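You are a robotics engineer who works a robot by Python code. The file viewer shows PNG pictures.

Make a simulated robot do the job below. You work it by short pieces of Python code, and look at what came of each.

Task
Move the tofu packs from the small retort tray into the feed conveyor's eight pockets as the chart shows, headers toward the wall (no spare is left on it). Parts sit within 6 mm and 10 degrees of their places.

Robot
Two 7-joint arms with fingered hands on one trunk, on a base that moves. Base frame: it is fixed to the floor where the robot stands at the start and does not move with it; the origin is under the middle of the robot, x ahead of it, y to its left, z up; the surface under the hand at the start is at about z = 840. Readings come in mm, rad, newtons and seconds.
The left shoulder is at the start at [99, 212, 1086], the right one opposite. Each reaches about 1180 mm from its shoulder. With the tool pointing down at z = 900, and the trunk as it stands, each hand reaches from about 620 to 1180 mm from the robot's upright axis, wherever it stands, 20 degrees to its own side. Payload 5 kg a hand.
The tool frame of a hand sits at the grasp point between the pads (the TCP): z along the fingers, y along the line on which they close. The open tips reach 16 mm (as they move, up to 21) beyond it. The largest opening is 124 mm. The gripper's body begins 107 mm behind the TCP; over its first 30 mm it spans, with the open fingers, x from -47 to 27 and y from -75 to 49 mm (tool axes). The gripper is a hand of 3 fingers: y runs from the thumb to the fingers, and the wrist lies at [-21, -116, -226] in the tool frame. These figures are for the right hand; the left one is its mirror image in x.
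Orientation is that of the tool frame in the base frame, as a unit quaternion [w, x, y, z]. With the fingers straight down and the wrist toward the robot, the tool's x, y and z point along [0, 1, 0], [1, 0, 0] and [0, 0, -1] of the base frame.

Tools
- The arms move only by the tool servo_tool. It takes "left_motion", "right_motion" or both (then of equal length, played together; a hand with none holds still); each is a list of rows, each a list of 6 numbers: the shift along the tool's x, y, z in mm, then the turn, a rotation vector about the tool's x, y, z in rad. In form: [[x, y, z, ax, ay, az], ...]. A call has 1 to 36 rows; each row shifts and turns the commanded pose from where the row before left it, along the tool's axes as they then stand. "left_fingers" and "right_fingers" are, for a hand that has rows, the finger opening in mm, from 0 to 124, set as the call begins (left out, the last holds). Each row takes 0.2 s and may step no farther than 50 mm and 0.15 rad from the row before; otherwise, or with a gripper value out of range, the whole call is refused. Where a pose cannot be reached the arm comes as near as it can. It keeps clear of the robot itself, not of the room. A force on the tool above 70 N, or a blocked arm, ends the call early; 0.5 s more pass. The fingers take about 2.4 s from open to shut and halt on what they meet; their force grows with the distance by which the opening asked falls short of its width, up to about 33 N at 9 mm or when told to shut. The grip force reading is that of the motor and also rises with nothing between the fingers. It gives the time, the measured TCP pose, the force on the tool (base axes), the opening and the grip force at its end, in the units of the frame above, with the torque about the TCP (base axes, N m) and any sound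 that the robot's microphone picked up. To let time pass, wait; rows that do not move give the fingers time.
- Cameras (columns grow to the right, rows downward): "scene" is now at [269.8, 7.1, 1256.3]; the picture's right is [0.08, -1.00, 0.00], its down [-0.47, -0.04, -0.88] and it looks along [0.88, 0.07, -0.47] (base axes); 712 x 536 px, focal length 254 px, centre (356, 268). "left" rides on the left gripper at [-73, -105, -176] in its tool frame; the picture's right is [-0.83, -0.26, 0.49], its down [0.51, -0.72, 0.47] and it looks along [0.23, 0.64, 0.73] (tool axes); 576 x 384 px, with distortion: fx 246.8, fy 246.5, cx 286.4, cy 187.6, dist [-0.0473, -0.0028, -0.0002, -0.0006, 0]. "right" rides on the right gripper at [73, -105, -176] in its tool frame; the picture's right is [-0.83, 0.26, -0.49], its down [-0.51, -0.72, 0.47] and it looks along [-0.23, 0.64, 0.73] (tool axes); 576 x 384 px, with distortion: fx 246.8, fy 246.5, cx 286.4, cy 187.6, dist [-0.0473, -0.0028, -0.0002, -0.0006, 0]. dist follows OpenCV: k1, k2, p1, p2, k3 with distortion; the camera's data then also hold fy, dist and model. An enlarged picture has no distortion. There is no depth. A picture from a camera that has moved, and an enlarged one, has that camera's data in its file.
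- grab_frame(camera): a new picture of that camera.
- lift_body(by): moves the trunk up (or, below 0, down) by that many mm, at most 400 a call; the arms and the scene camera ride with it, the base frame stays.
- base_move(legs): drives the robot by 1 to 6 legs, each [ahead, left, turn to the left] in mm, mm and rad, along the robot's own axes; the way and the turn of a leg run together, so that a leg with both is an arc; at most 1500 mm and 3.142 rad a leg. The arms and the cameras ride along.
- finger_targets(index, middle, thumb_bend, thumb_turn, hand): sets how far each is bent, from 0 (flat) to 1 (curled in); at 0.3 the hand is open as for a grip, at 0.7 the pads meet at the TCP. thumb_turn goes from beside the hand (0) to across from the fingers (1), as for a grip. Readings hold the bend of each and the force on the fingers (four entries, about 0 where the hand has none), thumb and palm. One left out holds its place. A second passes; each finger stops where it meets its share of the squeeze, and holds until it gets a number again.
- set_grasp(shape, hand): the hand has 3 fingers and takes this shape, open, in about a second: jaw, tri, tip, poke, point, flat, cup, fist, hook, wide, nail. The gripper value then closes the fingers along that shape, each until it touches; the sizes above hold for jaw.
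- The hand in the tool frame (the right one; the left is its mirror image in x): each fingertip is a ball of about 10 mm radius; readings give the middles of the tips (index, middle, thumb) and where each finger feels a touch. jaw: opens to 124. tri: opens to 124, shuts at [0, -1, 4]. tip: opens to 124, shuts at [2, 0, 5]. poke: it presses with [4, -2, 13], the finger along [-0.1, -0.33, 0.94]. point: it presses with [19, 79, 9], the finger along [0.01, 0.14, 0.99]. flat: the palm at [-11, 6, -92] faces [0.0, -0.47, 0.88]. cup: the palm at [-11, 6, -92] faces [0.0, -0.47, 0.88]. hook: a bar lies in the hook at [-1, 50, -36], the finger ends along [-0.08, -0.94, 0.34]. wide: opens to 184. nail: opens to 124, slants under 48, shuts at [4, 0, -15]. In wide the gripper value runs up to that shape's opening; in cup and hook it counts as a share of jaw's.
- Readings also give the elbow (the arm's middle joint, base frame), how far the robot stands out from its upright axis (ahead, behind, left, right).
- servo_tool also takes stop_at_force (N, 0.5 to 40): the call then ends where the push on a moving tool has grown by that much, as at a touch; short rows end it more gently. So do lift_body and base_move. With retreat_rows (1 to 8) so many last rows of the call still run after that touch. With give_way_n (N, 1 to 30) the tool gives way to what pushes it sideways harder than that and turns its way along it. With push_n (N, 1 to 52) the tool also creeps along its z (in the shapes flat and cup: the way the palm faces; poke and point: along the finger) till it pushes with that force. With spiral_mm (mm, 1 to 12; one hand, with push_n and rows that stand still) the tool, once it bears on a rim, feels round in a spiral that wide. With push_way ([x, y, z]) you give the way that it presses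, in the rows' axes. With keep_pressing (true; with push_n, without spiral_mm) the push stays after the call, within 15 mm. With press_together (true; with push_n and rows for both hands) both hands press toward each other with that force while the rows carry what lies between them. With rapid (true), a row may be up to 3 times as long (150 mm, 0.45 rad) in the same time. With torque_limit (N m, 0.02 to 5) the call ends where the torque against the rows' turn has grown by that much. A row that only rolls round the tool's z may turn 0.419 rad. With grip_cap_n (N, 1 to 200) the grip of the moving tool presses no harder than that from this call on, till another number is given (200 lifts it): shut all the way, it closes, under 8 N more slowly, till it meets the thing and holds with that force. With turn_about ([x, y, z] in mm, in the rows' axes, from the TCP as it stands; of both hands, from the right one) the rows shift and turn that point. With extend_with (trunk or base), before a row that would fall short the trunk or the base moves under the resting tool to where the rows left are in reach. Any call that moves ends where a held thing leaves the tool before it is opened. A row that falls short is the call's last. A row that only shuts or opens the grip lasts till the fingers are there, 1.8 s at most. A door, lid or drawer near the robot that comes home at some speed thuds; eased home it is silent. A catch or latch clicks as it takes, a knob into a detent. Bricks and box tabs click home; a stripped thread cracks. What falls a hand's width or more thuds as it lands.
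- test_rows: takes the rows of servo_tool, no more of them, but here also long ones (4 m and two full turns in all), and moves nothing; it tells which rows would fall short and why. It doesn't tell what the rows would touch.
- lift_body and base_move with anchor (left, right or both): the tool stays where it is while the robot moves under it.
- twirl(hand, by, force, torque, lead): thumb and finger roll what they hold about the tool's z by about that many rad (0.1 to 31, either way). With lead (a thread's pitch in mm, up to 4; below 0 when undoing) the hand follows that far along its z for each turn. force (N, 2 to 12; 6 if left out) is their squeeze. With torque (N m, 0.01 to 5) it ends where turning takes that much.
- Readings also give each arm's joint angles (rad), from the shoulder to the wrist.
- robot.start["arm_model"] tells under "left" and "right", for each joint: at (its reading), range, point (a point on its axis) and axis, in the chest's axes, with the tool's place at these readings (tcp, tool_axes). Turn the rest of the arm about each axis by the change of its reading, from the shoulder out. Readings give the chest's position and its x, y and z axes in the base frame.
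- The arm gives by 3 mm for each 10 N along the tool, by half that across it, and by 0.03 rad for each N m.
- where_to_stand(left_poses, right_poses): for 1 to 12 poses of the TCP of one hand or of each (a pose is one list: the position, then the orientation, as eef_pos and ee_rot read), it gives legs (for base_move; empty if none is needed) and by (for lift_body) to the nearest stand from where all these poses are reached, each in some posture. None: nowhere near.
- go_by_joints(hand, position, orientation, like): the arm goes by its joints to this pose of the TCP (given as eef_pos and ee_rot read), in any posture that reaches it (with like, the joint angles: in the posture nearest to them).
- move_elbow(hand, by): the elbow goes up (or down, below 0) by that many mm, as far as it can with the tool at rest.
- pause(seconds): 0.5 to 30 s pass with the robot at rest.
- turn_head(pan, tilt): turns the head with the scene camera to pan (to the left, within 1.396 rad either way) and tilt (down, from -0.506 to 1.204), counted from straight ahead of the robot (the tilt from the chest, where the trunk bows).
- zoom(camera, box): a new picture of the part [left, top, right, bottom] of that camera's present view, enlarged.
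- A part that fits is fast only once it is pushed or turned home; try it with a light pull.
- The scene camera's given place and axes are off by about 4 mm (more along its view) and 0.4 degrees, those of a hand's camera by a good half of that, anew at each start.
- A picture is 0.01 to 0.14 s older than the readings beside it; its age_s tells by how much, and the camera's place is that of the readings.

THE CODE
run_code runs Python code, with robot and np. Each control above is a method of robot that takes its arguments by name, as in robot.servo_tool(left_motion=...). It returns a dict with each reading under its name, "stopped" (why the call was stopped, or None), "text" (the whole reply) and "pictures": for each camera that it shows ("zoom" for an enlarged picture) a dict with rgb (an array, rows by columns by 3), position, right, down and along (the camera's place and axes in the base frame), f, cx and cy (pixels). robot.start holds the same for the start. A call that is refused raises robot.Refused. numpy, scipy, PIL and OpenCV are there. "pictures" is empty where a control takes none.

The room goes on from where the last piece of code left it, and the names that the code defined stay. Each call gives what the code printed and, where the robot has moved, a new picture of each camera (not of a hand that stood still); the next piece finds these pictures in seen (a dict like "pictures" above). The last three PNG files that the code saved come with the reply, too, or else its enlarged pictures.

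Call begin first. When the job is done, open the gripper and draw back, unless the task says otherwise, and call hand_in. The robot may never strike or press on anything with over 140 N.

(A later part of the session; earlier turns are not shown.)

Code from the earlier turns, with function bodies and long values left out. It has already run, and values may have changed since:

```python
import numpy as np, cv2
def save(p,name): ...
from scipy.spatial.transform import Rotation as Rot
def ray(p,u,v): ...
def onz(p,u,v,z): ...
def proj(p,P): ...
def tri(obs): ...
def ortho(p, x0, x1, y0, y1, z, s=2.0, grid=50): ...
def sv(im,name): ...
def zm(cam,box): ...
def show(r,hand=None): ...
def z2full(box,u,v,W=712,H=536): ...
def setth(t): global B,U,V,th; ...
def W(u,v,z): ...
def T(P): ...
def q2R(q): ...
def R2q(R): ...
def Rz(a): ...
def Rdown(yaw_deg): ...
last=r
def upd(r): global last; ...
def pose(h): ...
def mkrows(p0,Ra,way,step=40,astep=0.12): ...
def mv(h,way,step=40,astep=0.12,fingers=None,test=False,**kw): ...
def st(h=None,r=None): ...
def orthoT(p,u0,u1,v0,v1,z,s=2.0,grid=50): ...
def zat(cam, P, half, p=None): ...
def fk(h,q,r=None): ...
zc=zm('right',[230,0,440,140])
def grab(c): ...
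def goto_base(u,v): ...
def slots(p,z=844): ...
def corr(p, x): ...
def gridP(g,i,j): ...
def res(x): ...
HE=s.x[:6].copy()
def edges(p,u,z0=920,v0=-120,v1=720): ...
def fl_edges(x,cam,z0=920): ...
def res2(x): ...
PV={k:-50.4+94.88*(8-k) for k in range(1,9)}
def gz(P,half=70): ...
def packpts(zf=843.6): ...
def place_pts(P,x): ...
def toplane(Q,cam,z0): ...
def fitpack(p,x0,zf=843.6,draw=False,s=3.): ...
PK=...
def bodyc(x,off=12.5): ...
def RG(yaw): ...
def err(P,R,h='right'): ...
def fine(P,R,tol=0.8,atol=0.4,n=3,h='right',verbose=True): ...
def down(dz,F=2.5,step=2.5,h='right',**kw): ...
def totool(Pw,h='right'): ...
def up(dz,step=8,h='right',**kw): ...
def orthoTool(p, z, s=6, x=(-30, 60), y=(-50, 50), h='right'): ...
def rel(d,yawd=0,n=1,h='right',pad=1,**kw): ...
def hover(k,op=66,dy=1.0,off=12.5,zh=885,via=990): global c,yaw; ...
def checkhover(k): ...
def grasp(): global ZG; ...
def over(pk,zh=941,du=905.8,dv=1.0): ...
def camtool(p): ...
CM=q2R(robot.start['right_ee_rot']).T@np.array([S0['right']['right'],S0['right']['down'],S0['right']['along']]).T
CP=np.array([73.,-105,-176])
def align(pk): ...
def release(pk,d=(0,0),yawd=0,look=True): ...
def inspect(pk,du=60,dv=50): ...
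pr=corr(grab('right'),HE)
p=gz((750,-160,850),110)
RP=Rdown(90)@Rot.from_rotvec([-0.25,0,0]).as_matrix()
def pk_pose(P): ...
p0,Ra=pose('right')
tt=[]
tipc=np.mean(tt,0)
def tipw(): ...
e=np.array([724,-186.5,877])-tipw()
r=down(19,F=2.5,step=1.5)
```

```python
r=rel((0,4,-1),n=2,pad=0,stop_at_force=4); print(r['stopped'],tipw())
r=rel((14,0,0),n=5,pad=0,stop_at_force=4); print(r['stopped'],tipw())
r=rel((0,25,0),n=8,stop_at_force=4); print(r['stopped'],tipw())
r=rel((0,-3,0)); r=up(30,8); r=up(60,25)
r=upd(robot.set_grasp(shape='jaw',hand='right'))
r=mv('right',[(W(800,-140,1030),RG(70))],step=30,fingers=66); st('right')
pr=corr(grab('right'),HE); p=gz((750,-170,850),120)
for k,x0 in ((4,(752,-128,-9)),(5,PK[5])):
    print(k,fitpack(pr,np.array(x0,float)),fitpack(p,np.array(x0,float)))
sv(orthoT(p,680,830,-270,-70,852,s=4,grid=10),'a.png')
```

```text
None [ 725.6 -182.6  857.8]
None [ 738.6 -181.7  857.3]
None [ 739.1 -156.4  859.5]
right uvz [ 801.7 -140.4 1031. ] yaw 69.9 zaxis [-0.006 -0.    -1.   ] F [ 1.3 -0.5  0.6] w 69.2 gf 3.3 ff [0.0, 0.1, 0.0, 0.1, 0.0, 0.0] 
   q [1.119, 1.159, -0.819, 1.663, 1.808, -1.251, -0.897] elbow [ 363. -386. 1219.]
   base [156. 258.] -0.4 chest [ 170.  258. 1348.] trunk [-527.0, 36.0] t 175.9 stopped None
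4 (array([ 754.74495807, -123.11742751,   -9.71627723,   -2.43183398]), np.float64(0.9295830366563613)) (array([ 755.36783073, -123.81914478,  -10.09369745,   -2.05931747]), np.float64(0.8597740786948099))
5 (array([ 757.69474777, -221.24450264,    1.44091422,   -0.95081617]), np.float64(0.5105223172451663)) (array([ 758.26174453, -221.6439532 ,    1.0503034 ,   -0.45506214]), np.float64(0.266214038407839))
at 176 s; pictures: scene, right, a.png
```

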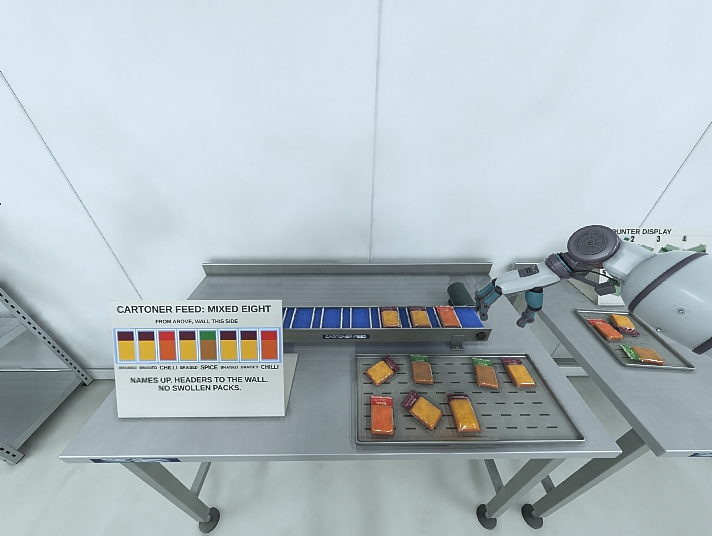

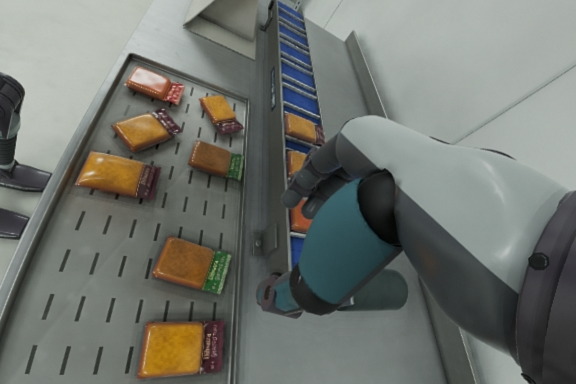

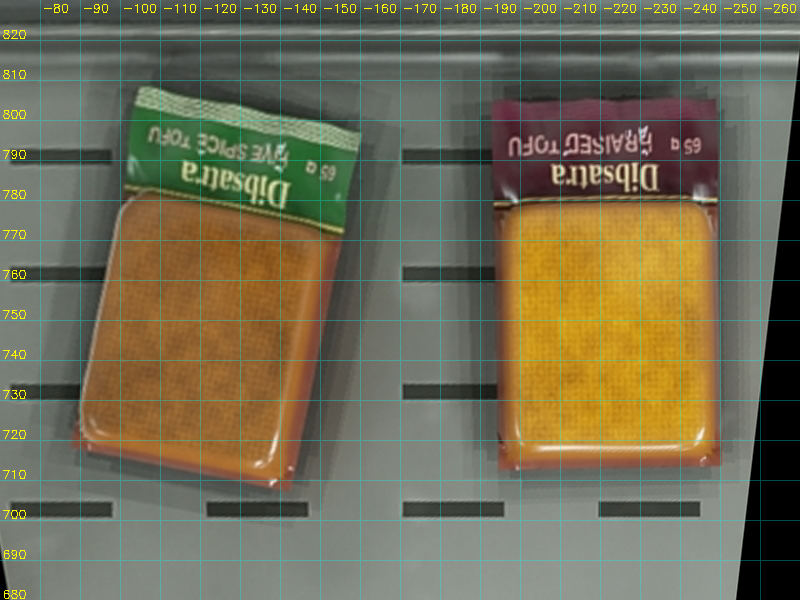

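```python
PK[4]=(757.9,-123.9,-10.6)
hover(4,op=66,dy=1.0,zh=882,via=980); checkhover(4)
```

```text
err [ 1.   0.9 -1.4] [ 0.1 -0.  -0.1]
right uvz [ 744.8 -121.6  883.4] yaw 79.5 zaxis [-0.    -0.002 -1.   ] F [-0.6  0.1 -0.4] w 66.8 gf 0.0 ff [0.0, 0.0, 0.0, 0.1, 0.0, 0.0] 
   q [0.909, 1.154, -0.874, 1.679, 1.808, -1.108, -1.152] elbow [ 332. -384. 1185.]
   base [156. 258.] -0.4 chest [ 169.  256. 1348.] trunk [-527.0, 36.0] t 179.9 stopped None
at 180 s; pictures: scene, right, a.png, b.png
```

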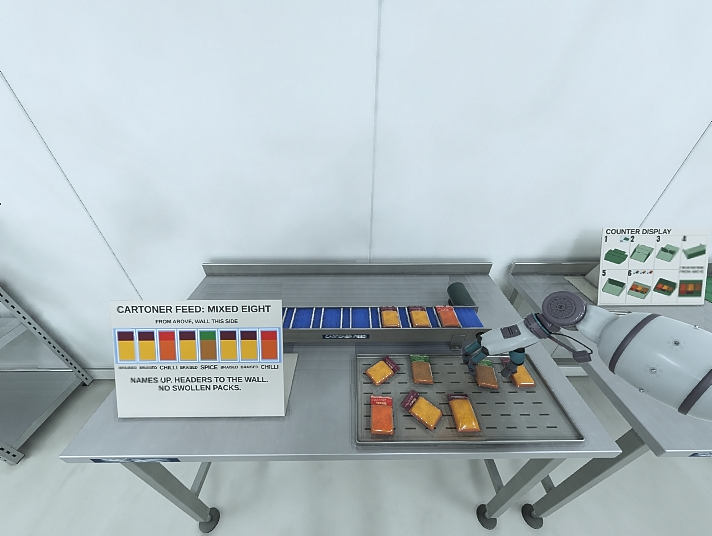

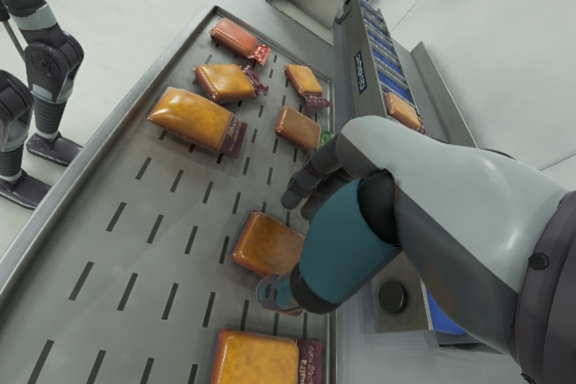

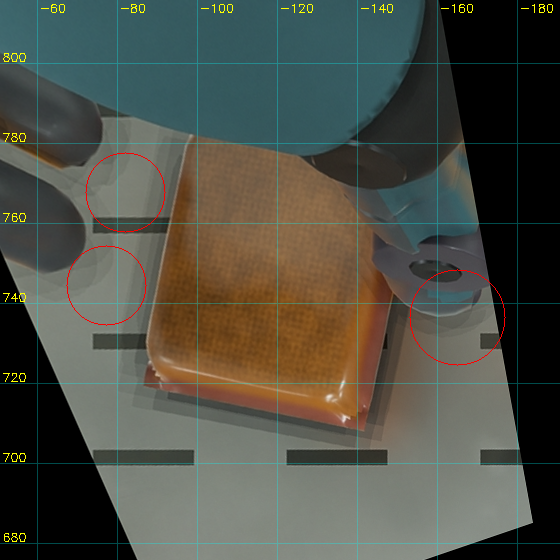

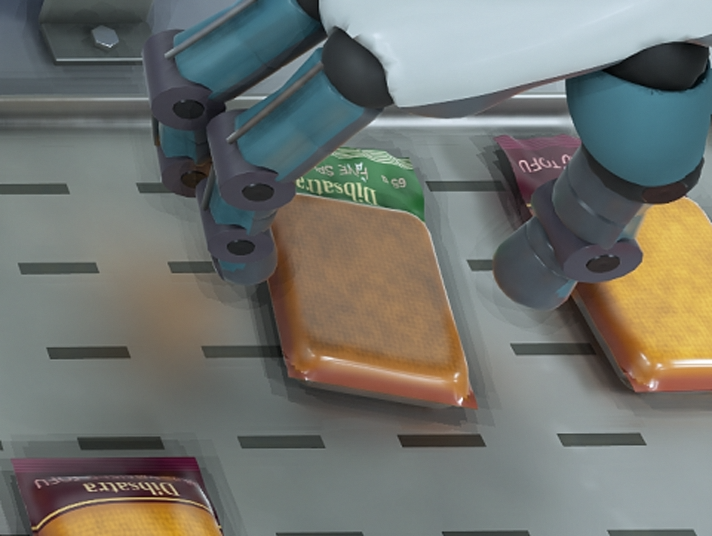

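```python
rel((0.5,1.5,0))
if grasp():
    over(5,dv=2); p=align(5); save(zat('scene',(915,PV[5],930),35),'b.png')
```

```text
touch z 860.5 [[14.9, 45.5, 16.0], None, None] stopped in row 9 (ri
right uvz [ 745.9 -121.9  861.9] yaw 79.5 zaxis [-0.    -0.002 -1.   ] F [0.  0.1 0. ] w 48.1 gf 5.9 ff [3.9, 1.9, 0.1, 0.0, 5.8, 0.0] 
   q [0.89, 1.133, -0.878, 1.651, 1.796, -1.094, -1.175] elbow [ 334. -379. 1170.]
   base [156. 258.] -0.4 chest [ 169.  256. 1348.] trunk [-526.0, 37.0] t 187.2 stopped None
[[7.4, 25.1, 5.2], [-16.0, 24.9, 5.2], [0.6, -28.6, 4.7]]
right uvz [ 744.7 -121.9  990.3] yaw 79.5 zaxis [-0.    -0.002 -1.   ] F [ 0.2  0.3 -0.7] w 48.2 gf 6.3 ff [4.0, 1.8, 0.0, 0.0, 5.7, 0.0] 
   q [1.012, 1.21, -0.819, 1.768, 1.85, -1.225, -1.038] elbow [ 333. -395. 1218.]
   base [156. 258.] -0.4 chest [ 169.  257. 1348.] trunk [-526.0, 37.0] t 189.9 stopped None
right uvz [906.2 235.7 942.6] yaw 90.2 zaxis [-0.002  0.    -1.   ] F [ 0.2  0.4 -0.8] w 48.4 gf 5.4 ff [3.8, 1.8, 0.0, 0.0, 5.6, 0.0] 
   q [1.283, 0.452, -1.026, 1.337, 1.529, -1.29, -0.911] elbow [ 571. -140. 1130.]
   base [156. 258.] -0.4 chest [ 169.  256. 1348.] trunk [-526.0, 37.0] t 196.4 stopped None
tool by picture [906.5 235.  940.2] seal z 930.3 model pocket v 234.2
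at 196 s; pictures: scene, right, a.png, b.png
```

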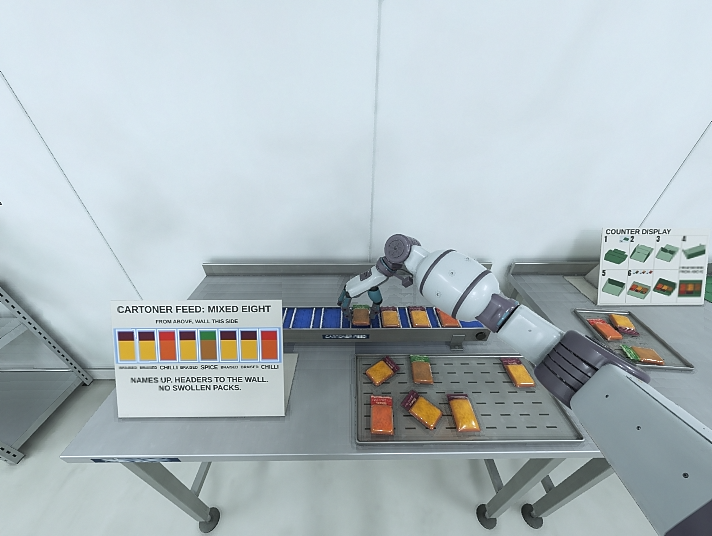

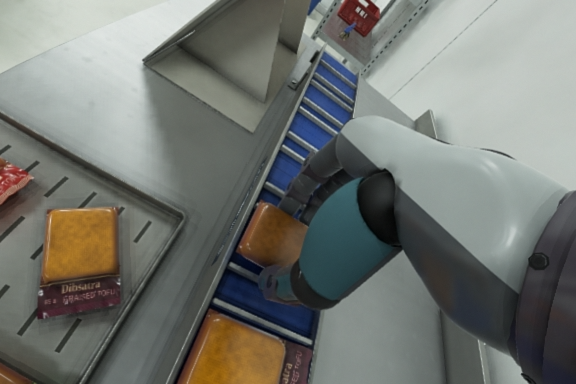

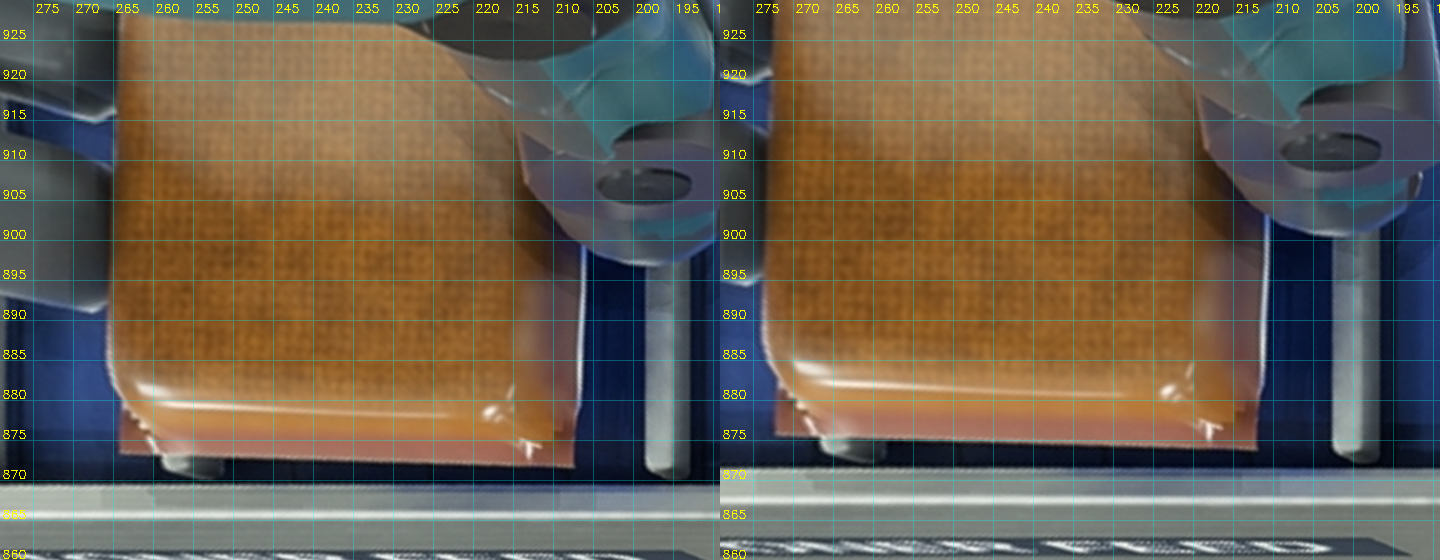

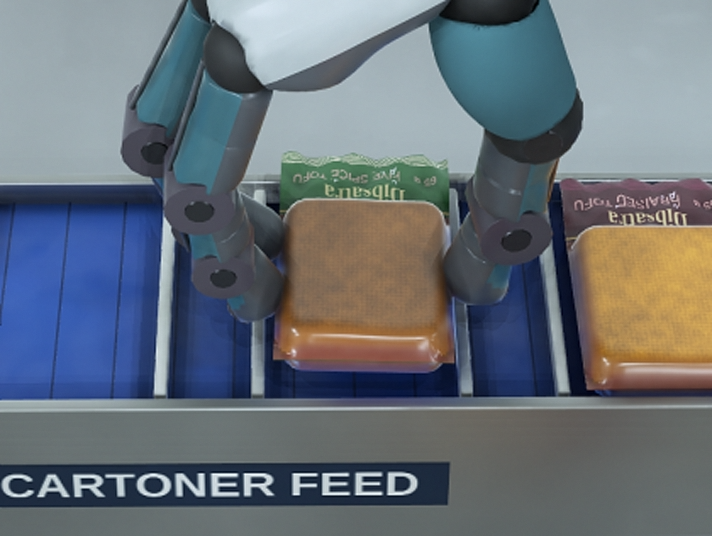

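```python
release(5,(2.3,1.7),1.6); save(zat('scene',(915,PV[6],920),50),'b.png')
```

```text
right uvz [909.4 237.7 933. ] yaw 91.4 zaxis [-0.002  0.    -1.   ] F [-0.3 -0.   0.3] w 47.3 gf 6.2 ff [3.9, 3.7, 0.0, 0.0, 6.4, 0.1] 
   q [1.292, 0.445, -1.045, 1.311, 1.548, -1.283, -0.948] elbow [ 576. -136. 1128.]
   base [156. 258.] -0.4 chest [ 170.  257. 1349.] trunk [-526.0, 37.0] t 200.3 stopped stopped in row 11 (right hand): the force on the tool changed by as much as was asked; the commanded pose now lies on the row's line, as far along as the tool got
[[7.9, 24.8, 4.9], [-15.1, 26.5, 8.6], [-0.4, -27.5, 4.0]]
after [0.1, 0.1, 0.1, 0.1, 0.0, 0.0] None
right uvz [ 973.3  281.9 1029.6] yaw 90.3 zaxis [ 0.  0. -1.] F [ 0.4 -0.4  0.9] w 65.0 gf 0.1 ff [0.0, 0.1, 0.1, 0.0, 0.1, 0.0] 
   q [1.454, 0.29, -1.016, 1.094, 1.555, -1.374, -0.939] elbow [ 627.  -67. 1186.]
   base [156. 258.] -0.4 chest [ 169.  256. 1349.] trunk [-526.0, 37.0] t 205.9 stopped None
fit (array([917.6427127 , 234.62538706,   0.3607688 ,  -1.32444144]), np.float64(0.5288592717704595)) model 234.23999999999998
at 206 s; pictures: scene, right, a.png, b.png
```

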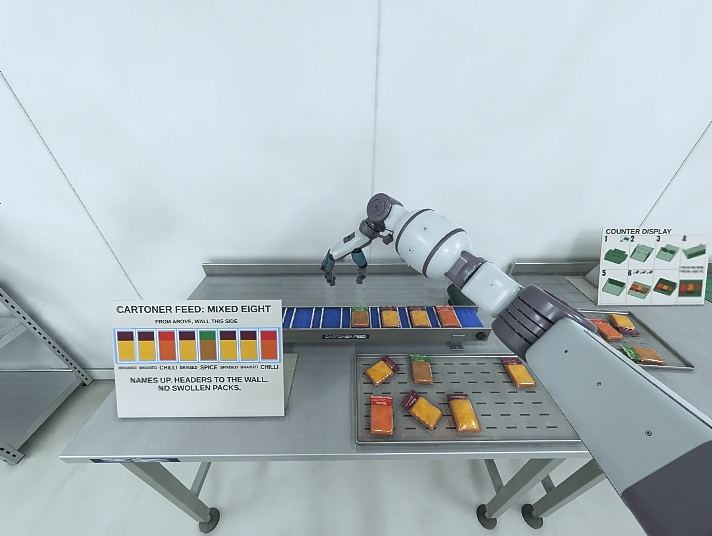

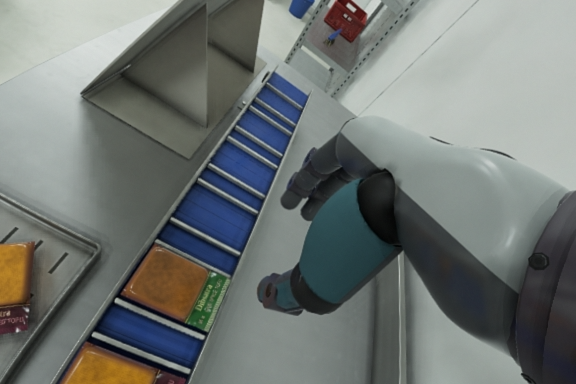

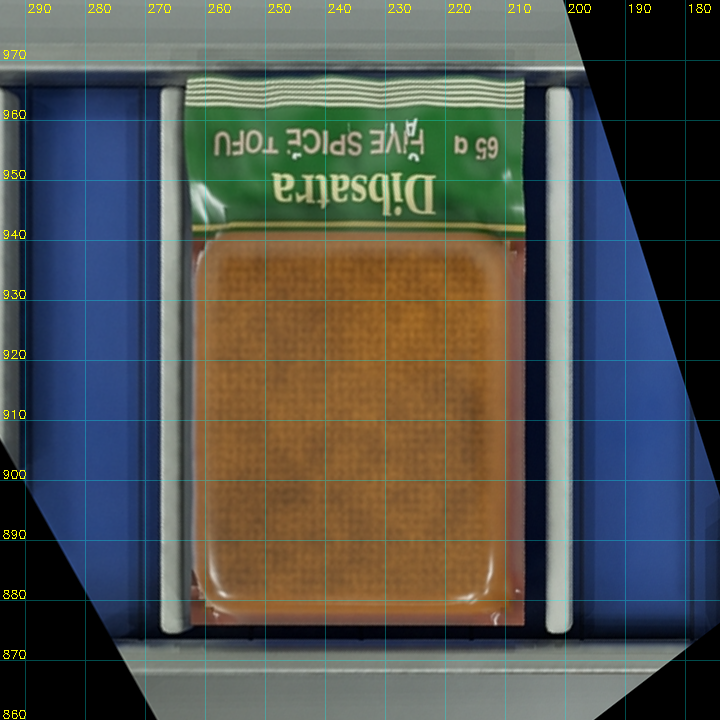

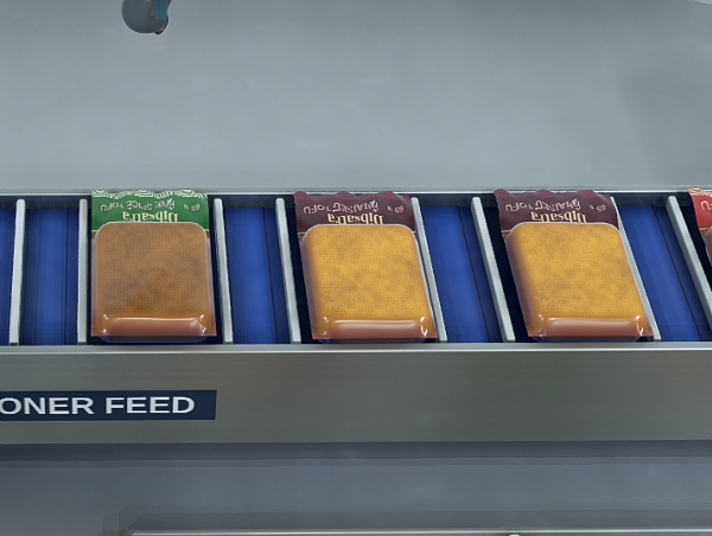

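```python
PK[5]=(759,-221.4,1.2)
hover(5,op=65,dy=1.5,zh=882,via=1000); checkhover(5)
```

```text
err [-0.4  0.1 -1.1] [ 0.1 -0.1  0.1]
right uvz [ 746.9 -220.3  883.1] yaw 91.1 zaxis [-0.002 -0.002 -1.   ] F [-0.3 -0.  -0.3] w 64.9 gf 0.0 ff [0.1, 0.1, 0.1, 0.0, 0.0, 0.0] 
   q [0.935, 1.152, -0.841, 1.454, 1.913, -1.349, -1.529] elbow [ 336. -381. 1187.]
   base [156. 258.] -0.4 chest [ 170.  256. 1348.] trunk [-526.0, 37.0] t 212.6 stopped None
at 213 s; pictures: scene, right, a.png, b.png
```

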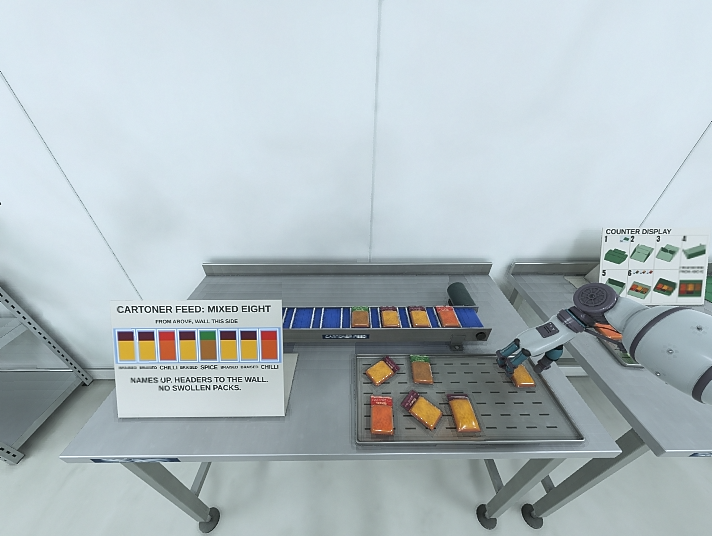

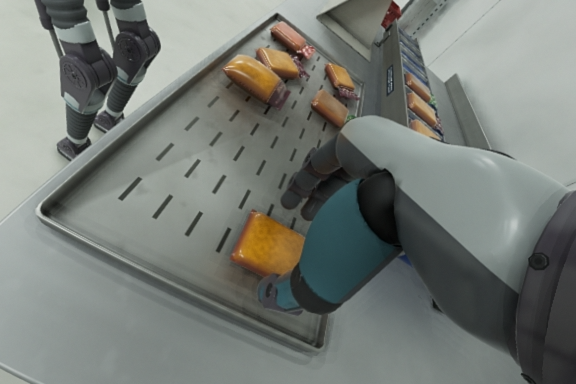

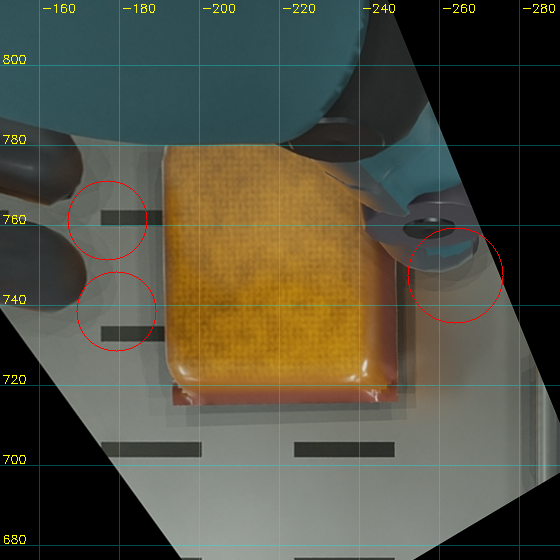

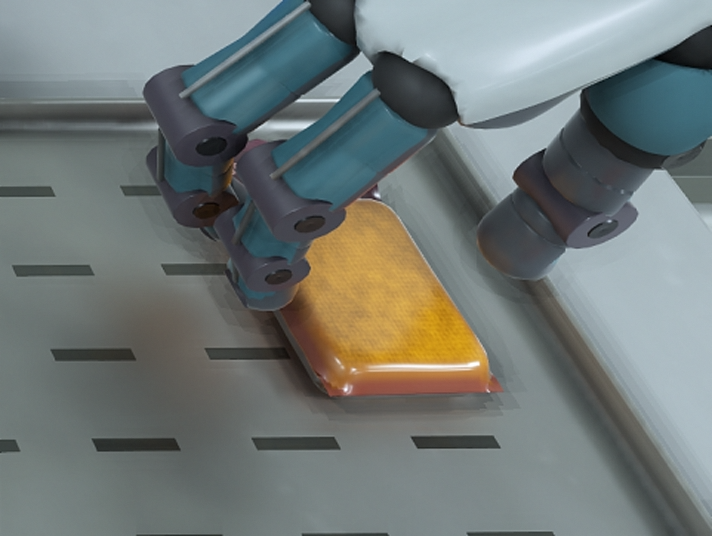

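```python
if grasp():
    over(4,dv=1.5); p=align(4); save(zat('scene',(915,PV[4],930),35),'b.png')
```

```text
touch z 859.9 None stopped in row 7 (ri
right uvz [ 747.  -219.8  861.4] yaw 91.1 zaxis [-0.002 -0.002 -1.   ] F [ 0.  -0.2  0. ] w 48.5 gf 6.0 ff [4.0, 2.1, 0.0, 0.0, 6.1, 0.1] 
   q [0.916, 1.133, -0.843, 1.429, 1.902, -1.335, -1.552] elbow [ 337. -381. 1177.]
   base [156. 258.] -0.4 chest [ 170.  256. 1348.] trunk [-527.0, 37.0] t 218.8 stopped None
[[8.2, 25.9, 4.7], [-16.2, 26.2, 4.4], [-0.2, -27.1, 3.9]]
right uvz [ 746.7 -220.1  992.8] yaw 91.1 zaxis [-0.002 -0.002 -1.   ] F [-0.1  0.  -0.7] w 48.5 gf 6.2 ff [3.9, 2.0, 0.1, 0.0, 5.9, 0.0] 
   q [1.028, 1.213, -0.785, 1.548, 1.95, -1.459, -1.407] elbow [ 334. -396. 1222.]
   base [156. 258.] -0.4 chest [ 170.  256. 1348.] trunk [-527.0, 37.0] t 221.6 stopped None
right uvz [906.5 330.7 941.2] yaw 90.0 zaxis [-0.004  0.003 -1.   ] F [-0.6  0.4 -0.6] w 48.3 gf 6.2 ff [3.7, 1.9, 0.0, 0.0, 5.5, 0.0] 
   q [1.309, 0.311, -1.066, 1.278, 1.466, -1.253, -0.829] elbow [ 597.  -72. 1126.]
   base [156. 258.] -0.4 chest [ 169.  257. 1349.] trunk [-527.0, 37.0] t 229.4 stopped None
tool by picture [906.6 329.8 940.8] seal z 931.4 model pocket v 329.1
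at 229 s; pictures: scene, right, a.png, b.png
```

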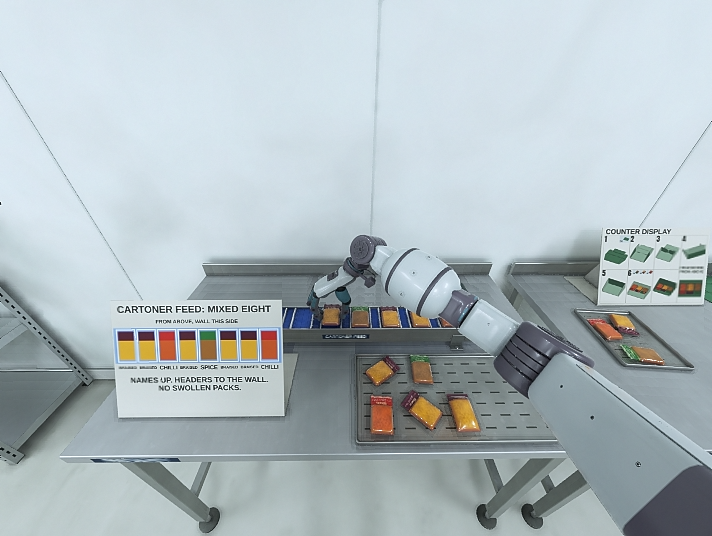

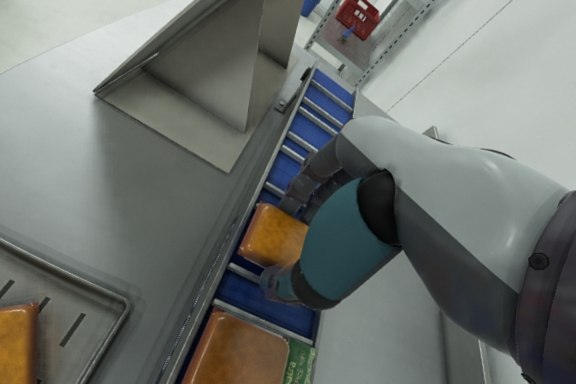

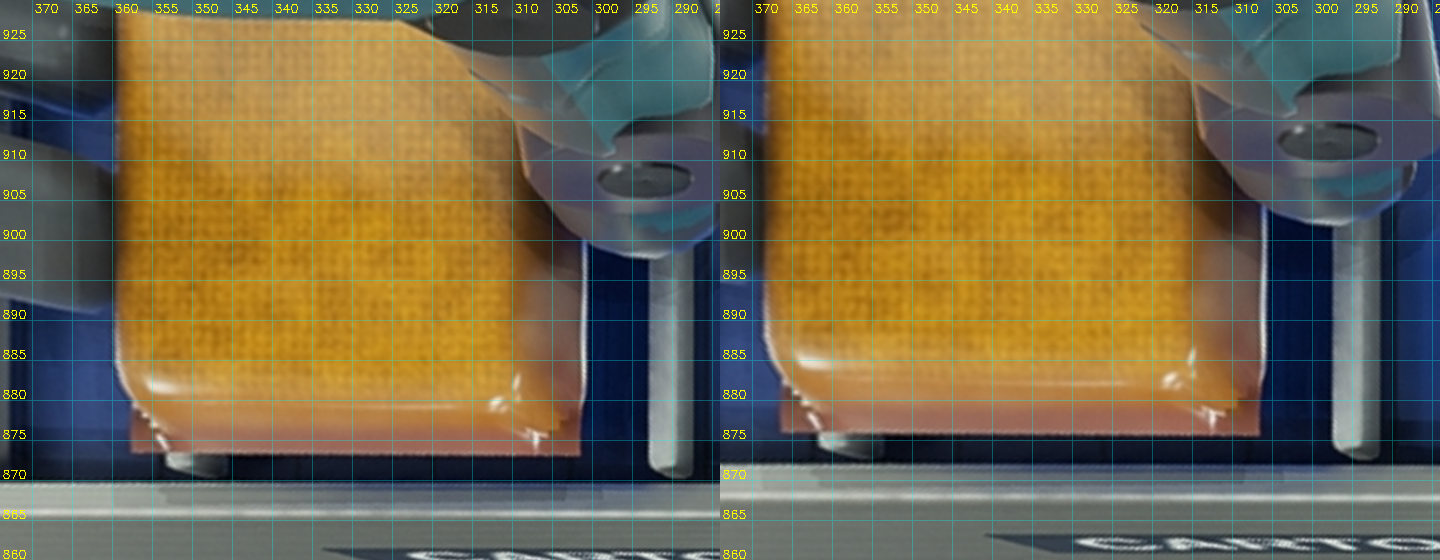

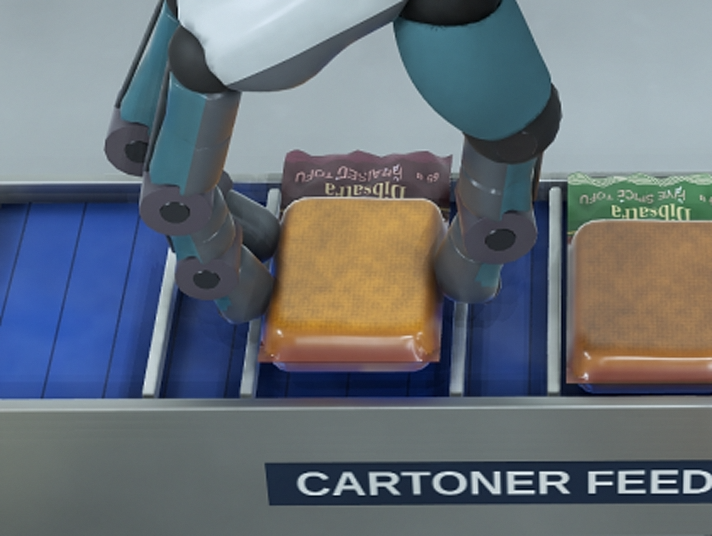

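```python
release(4,(0.8,0.6),0.3); save(zat('scene',(915,PV[5],920),50),'b.png')
```

```text
right uvz [907.  332.6 934.9] yaw 90.0 zaxis [-0.001  0.004 -1.   ] F [0.9 0.1 0.4] w 48.8 gf 6.1 ff [4.0, 3.4, 0.0, 0.0, 5.9, 0.0] 
   q [1.302, 0.305, -1.066, 1.265, 1.461, -1.244, -0.84] elbow [ 595.  -75. 1125.]
   base [156. 258.] -0.4 chest [ 169.  257. 1349.] trunk [-527.0, 37.0] t 232.9 stopped stopped in row 10 (right hand): the force on the tool changed by as much as was asked; the commanded pose now lies on the row's line, as far along as the tool got
[[9.1, 24.8, 4.4], [-12.9, 27.5, 10.4], [1.4, -26.6, 3.2]]
after [0.0, 0.1, 0.0, 0.1, 0.0, 0.0] None
right uvz [ 974.7  379.4 1031.3] yaw 90.2 zaxis [-0.005 -0.007 -1.   ] F [ 0.2  0.5 -1. ] w 64.3 gf 0.1 ff [0.1, 0.0, 0.0, 0.0, 0.0, 0.1] 
   q [1.48, 0.129, -1.025, 0.983, 1.492, -1.347, -0.892] elbow [ 643.   10. 1194.]
   base [156. 258.] -0.4 chest [ 169.  257. 1348.] trunk [-527.0, 37.0] t 238.3 stopped None
fit (array([918.78663416, 330.54304968,  -1.07807944,   0.05176542]), np.float64(0.3781265220545225)) model 329.12
at 238 s; pictures: scene, right, a.png, b.png
```

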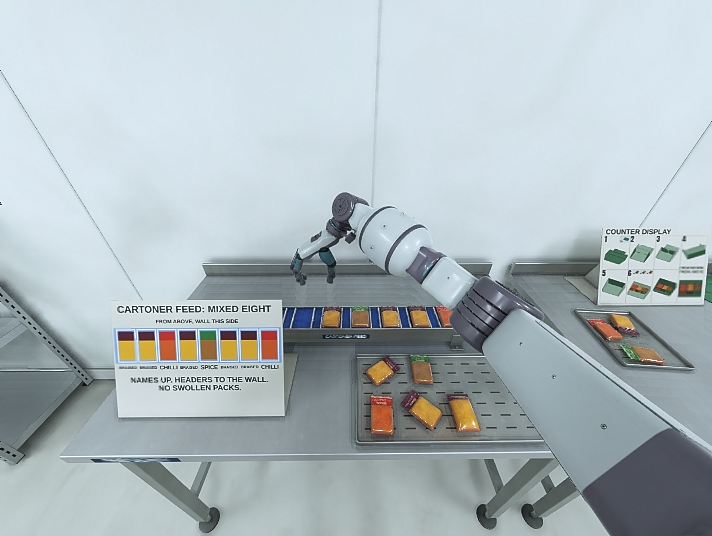

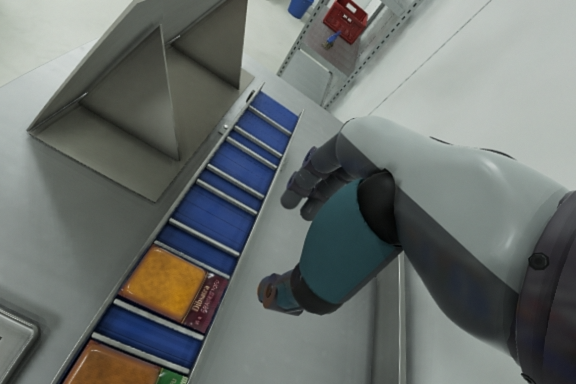

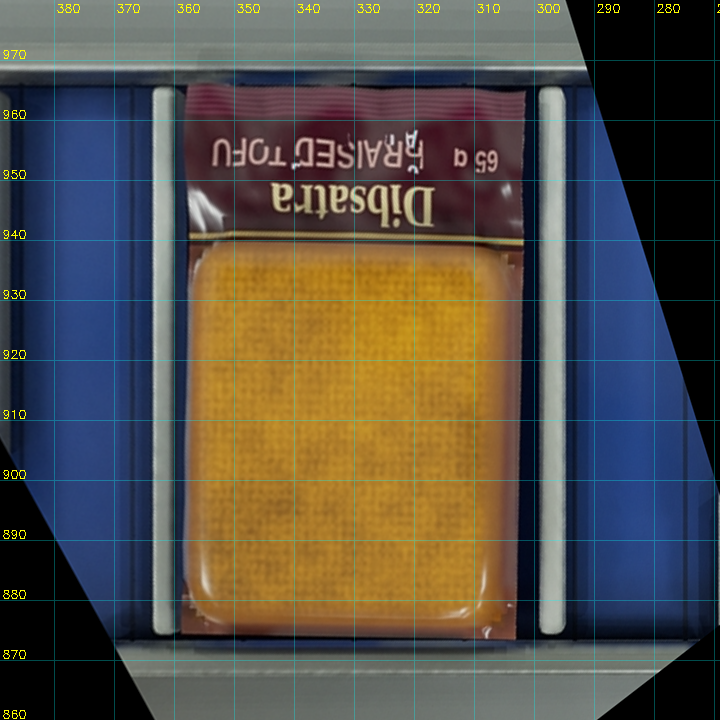

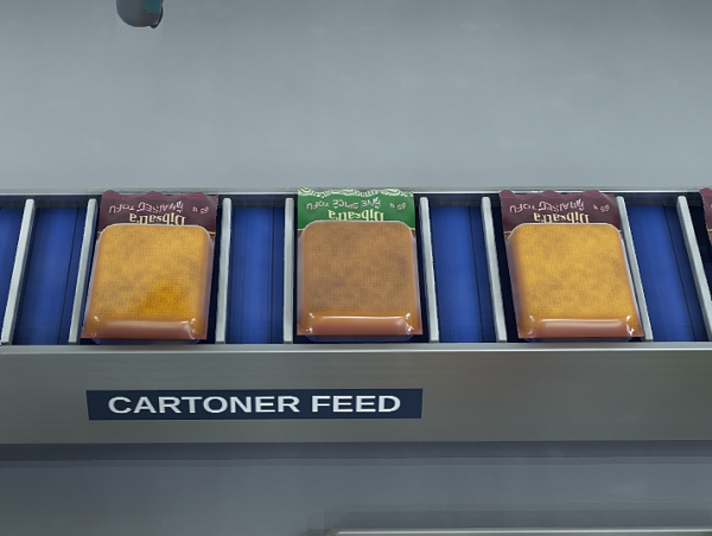

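```python
r=mv('right',[(W(900,250,1060),RG(90))],step=35); r=mv('right',[(W(860,200,1160),RG(90))],step=35)
c1=gz((790,436,1105),50)
r=mv('right',[(W(760,220,1130),RG(60))],step=35); c2=gz((790,436,1105),50)
c3=zat('scene',(790,436,1105),20)
def mark(p,P):
    im=p['rgb'].copy(); u,v=proj(p,W(*P)); cv2.circle(im,(int(u),int(v)),4,(255,0,0),1); print(round(u),round(v)); return cv2.resize(im,(576,384)) if False else im
sv(mark(c1,(790,436,1105)),'a.png'); sv(mark(c2,(790,436,1105)),'b.png'); sv(mark(c3,(790,436,1105)),'c.png')
```

```text
282 194
283 194
356 269
at 243 s; pictures: scene, right, a.png, b.png, c.png
```

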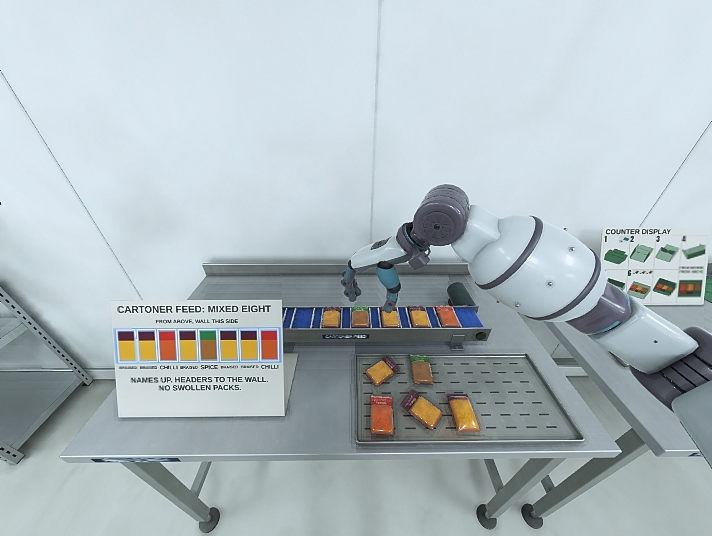

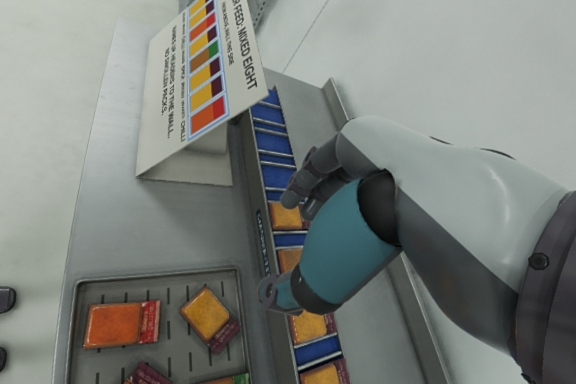

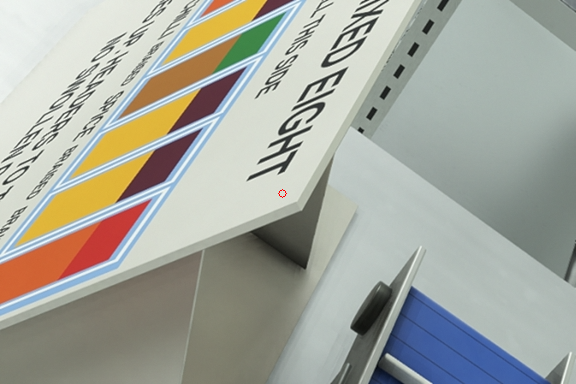

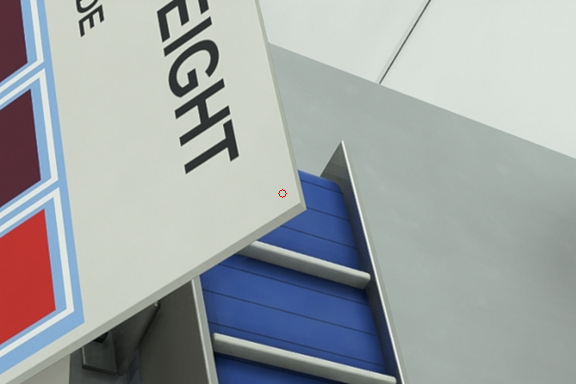

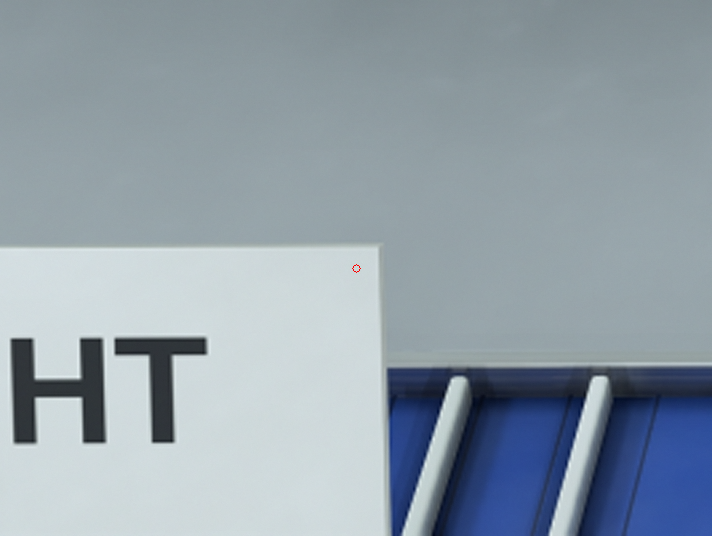

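```python
X,e=tri([(c1,301,210),(c2,306,208)]); print(T(X),e)
X,e=tri([(c1,301,210),(c2,306,208),(c3,383,244),(corr(zc,HE),358,159)]); print(T(X),e)
r=mv('right',[(W(800,150,1000),RG(90))],step=35); st('right')
p0,Ra=pose('right'); cam=T(p0+Ra@CP)
zk=zat('scene',cam,45); im=zk['rgb'].copy()
for d,col in (((0,0,0),(255,0,0)),((0,20,0),(0,255,0)),((0,-20,0),(0,255,0)),((20,0,0),(0,0,255)),((-20,0,0),(0,0,255))):
    u,v=proj(zk,W(*(cam+np.array(d)))); cv2.circle(im,(int(u),int(v)),4,col,-1)
sv(im,'a.png')
zk2=zat('left',cam,40); im=zk2['rgb'].copy()
for d,col in (((0,0,0),(255,0,0)),((0,0,20),(0,255,0)),((0,0,-20),(0,255,0)),((20,0,0),(0,0,255)),((-20,0,0),(0,0,255))):
    u,v=proj(zk2,W(*(cam+np.array(d)))); cv2.circle(im,(int(u),int(v)),4,col,-1)
sv(im,'b.png')
```

```text
[ 796.67849049  434.59351218 1104.54861436] [0.3840088994842086, 0.38400889948445455]
[ 797.13686993  434.14289196 1104.20961202] [1.0078082327456657, 0.5513068848985515, 0.6163429166026939, 1.161479151171452]
right uvz [799.  149.9 999. ] yaw 90.5 zaxis [-0.008  0.001 -1.   ] F [ 0.5 -1.  -0.2] w 64.4 gf 0.1 ff [0.1, 0.0, 0.0, 0.0, 0.0, 0.0] 
   q [1.213, 0.733, -0.962, 1.742, 1.6, -1.323, -0.771] elbow [ 500. -259. 1140.]
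   base [156. 258.] -0.4 chest [ 170.  257. 1348.] trunk [-527.0, 37.0] t 244.5 stopped None
at 244 s; pictures: scene, right, a.png, b.png
```

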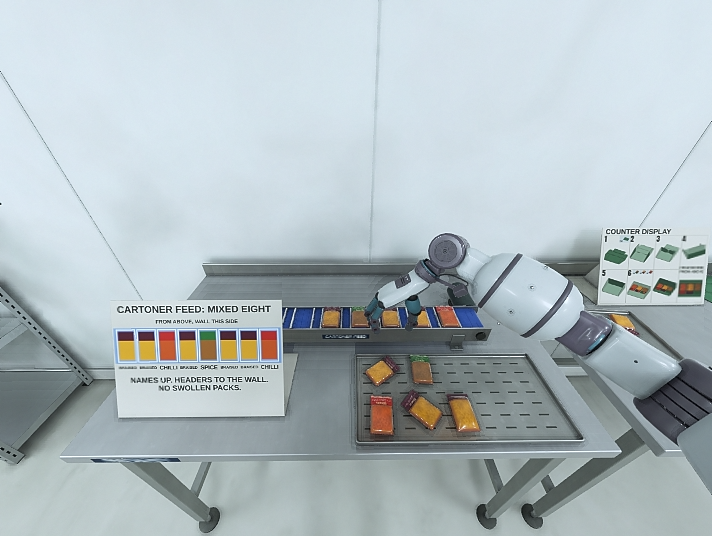

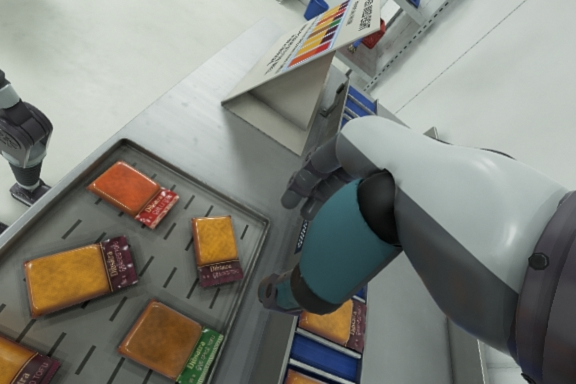

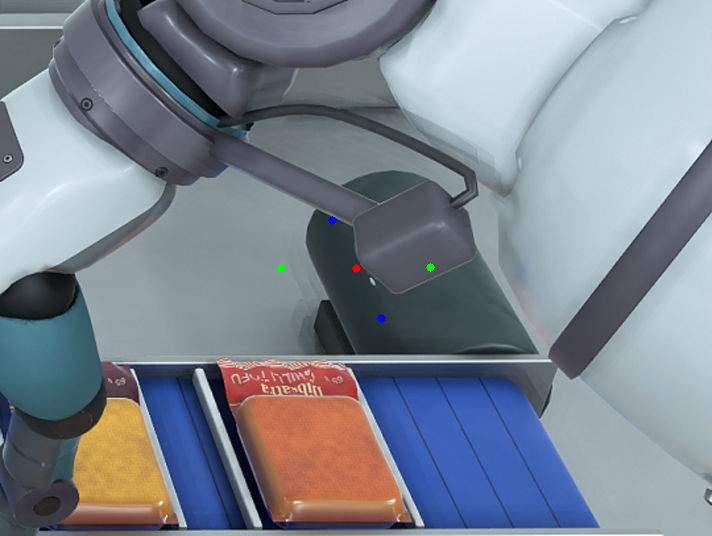

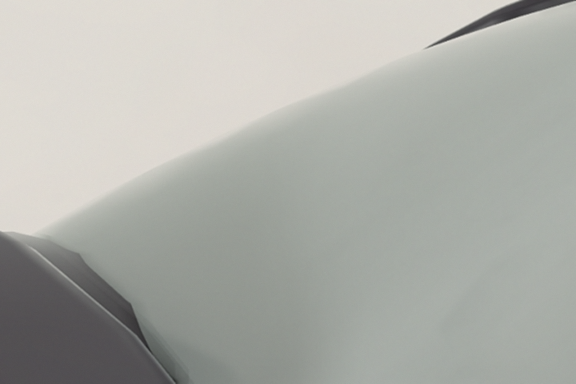

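```python
pts,_=fk('right',last['right_joint angles']); pts=pts+(np.array(last['right_eef_pos'])-pts[-1])
wr=pts[5]; j5=pts[4]; ax=(j5-wr)/np.linalg.norm(j5-wr)
zk=zat('scene',T(wr+ax*120),110); im=zk['rgb'].copy(); o=np.array(zk['position'])
def sphere(im,p,C,rad,col):
    d=C-np.array(p['position']); d/=np.linalg.norm(d); a=np.cross(d,[0,0,1]); a/=np.linalg.norm(a); b=np.cross(d,a)
    an=np.linspace(0,2*np.pi,40); uv=proj(p,C+rad*(np.outer(np.cos(an),a)+np.outer(np.sin(an),b)))
    cv2.polylines(im,[np.round(uv).astype(np.int32)],True,col,1)
PROF=[(0,45),(60,45),(110,68),(160,75),(210,75),(260,60),(320,50),(400,55)]
for t_,rad in PROF: sphere(im,zk,wr+ax*t_,rad,(255,0,0))
sv(im,'a.png')
```

```text
at 244 s; pictures: a.png
```

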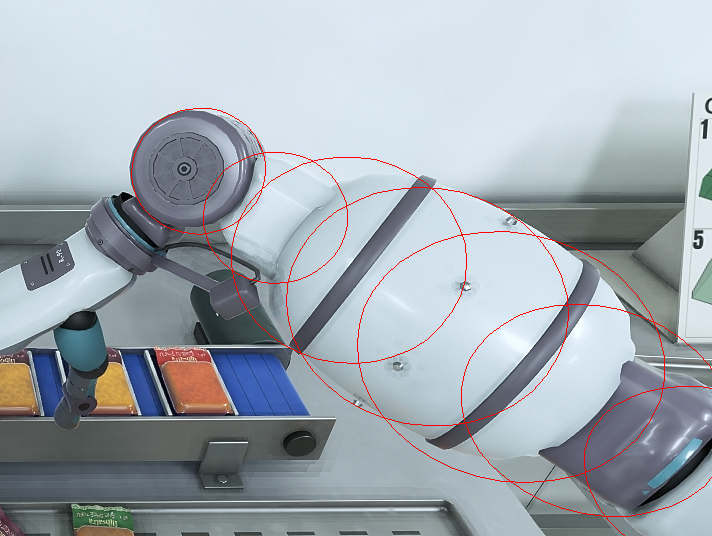

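```python
gu,gv=np.meshgrid(np.linspace(0,1,60),np.linspace(434,860,86))
CH=np.c_[(645+152*gu).ravel(),gv.ravel(),(840+264*gu).ravel()]
CH=np.r_[CH,np.c_[(825-50*gu).ravel(),gv.ravel(),(842+210*gu).ravel()]]
def clear(r=None,verbose=True):
    r=r or last
    pts,_=fk('right',r['right_joint angles'],r); tcp=np.array(r['right_eef_pos']); pts=pts+(tcp-pts[-1]); Ra=q2R(r['right_ee_rot'])
    wr=pts[5]; ax=(pts[4]-wr)/np.linalg.norm(pts[4]-wr); tt=np.arange(0,440,15.)
    parts={'forearm':[(wr+ax*t,np.interp(t,*zip(*PROF))) for t in tt],
           'upper':[(pts[3]+(pts[1]-pts[3])*f,70) for f in np.linspace(0,1,15)],
           'cam':[(tcp+Ra@(CP-12*CM[:,2]),20)],
           'hand':[(tcp+Ra@np.array(q),rr) for q,rr in (((-10,-80,-175),45),((-10,-40,-130),45),((-5,10,-95),42),((-5,50,-50),40),((0,-45,-60),30),((0,0,5),50))]}
    out={k:round(float(min(np.linalg.norm(CH-T(C),axis=1).min()-rad for C,rad in v))) for k,v in parts.items()}
    if verbose: print('clear',out,'elbow',np.round(T(pts[3])))
    return min(out.values())
r=mv('right',[(W(690,50,1050),RG(80))],step=35)
r=goto_base(235,350); st(); clear()
pr=corr(grab('right'),HE); p=gz((700,150,850),130)
for k in (1,2,6,7):
    print(k,PK[k],fitpack(pr,np.array(PK[k],float)))
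sv(orthoT(pr,570,840,0,280,852,s=3,grid=20),'a.png')
```

```text
left uvz [ 723.   946.2 1380.7] yaw -0.2 zaxis [-0.    -0.003 -1.   ] F [0.1 0.4 0.4] w 123.8 gf 0.0 ff [0.1, 0.0, 0.0, 0.0, 0.0, 0.0] 
   q [0.976, 1.981, -0.405, 1.906, 1.883, -1.147, 0.169] elbow [ 177. 1001. 1502.]
right uvz [ 770.4  146.9 1052.4] yaw 80.1 zaxis [-0.002  0.    -1.   ] F [-0.1 -0.2  0. ] w 64.4 gf 0.0 ff [0.0, 0.0, 0.0, 0.0, 0.0, 0.1] 
   q [1.1, 1.1, -0.843, 2.107, 1.662, -1.213, -0.565] elbow [ 461. -279. 1202.]
   base [236. 344.] -0.3 chest [ 250.  347. 1346.] trunk [-527.0, 37.0] t 248.8 stopped None
clear {'forearm': 396, 'upper': 578, 'cam': 405, 'hand': 199} elbow [ 462. -278. 1199.]
1 (764.8, 174, -54) (array([765.38797233, 174.12958855, -54.10278152,  -1.30638302]), np.float64(0.6644472104978908))
2 (769, 58.2, -3.9) None
6 (640.9, 188.1, -2.6) (array([641.395866  , 187.79037378,  -3.63901907,  -0.12584119]), np.float64(0.706227065500791))
7 (652.4, 82, 47.7) (array([653.24597206,  81.98832243,  47.7400141 ,  -0.9809403 ]), np.float64(0.7267415559092296))
at 249 s; pictures: scene, right, left, a.png
```

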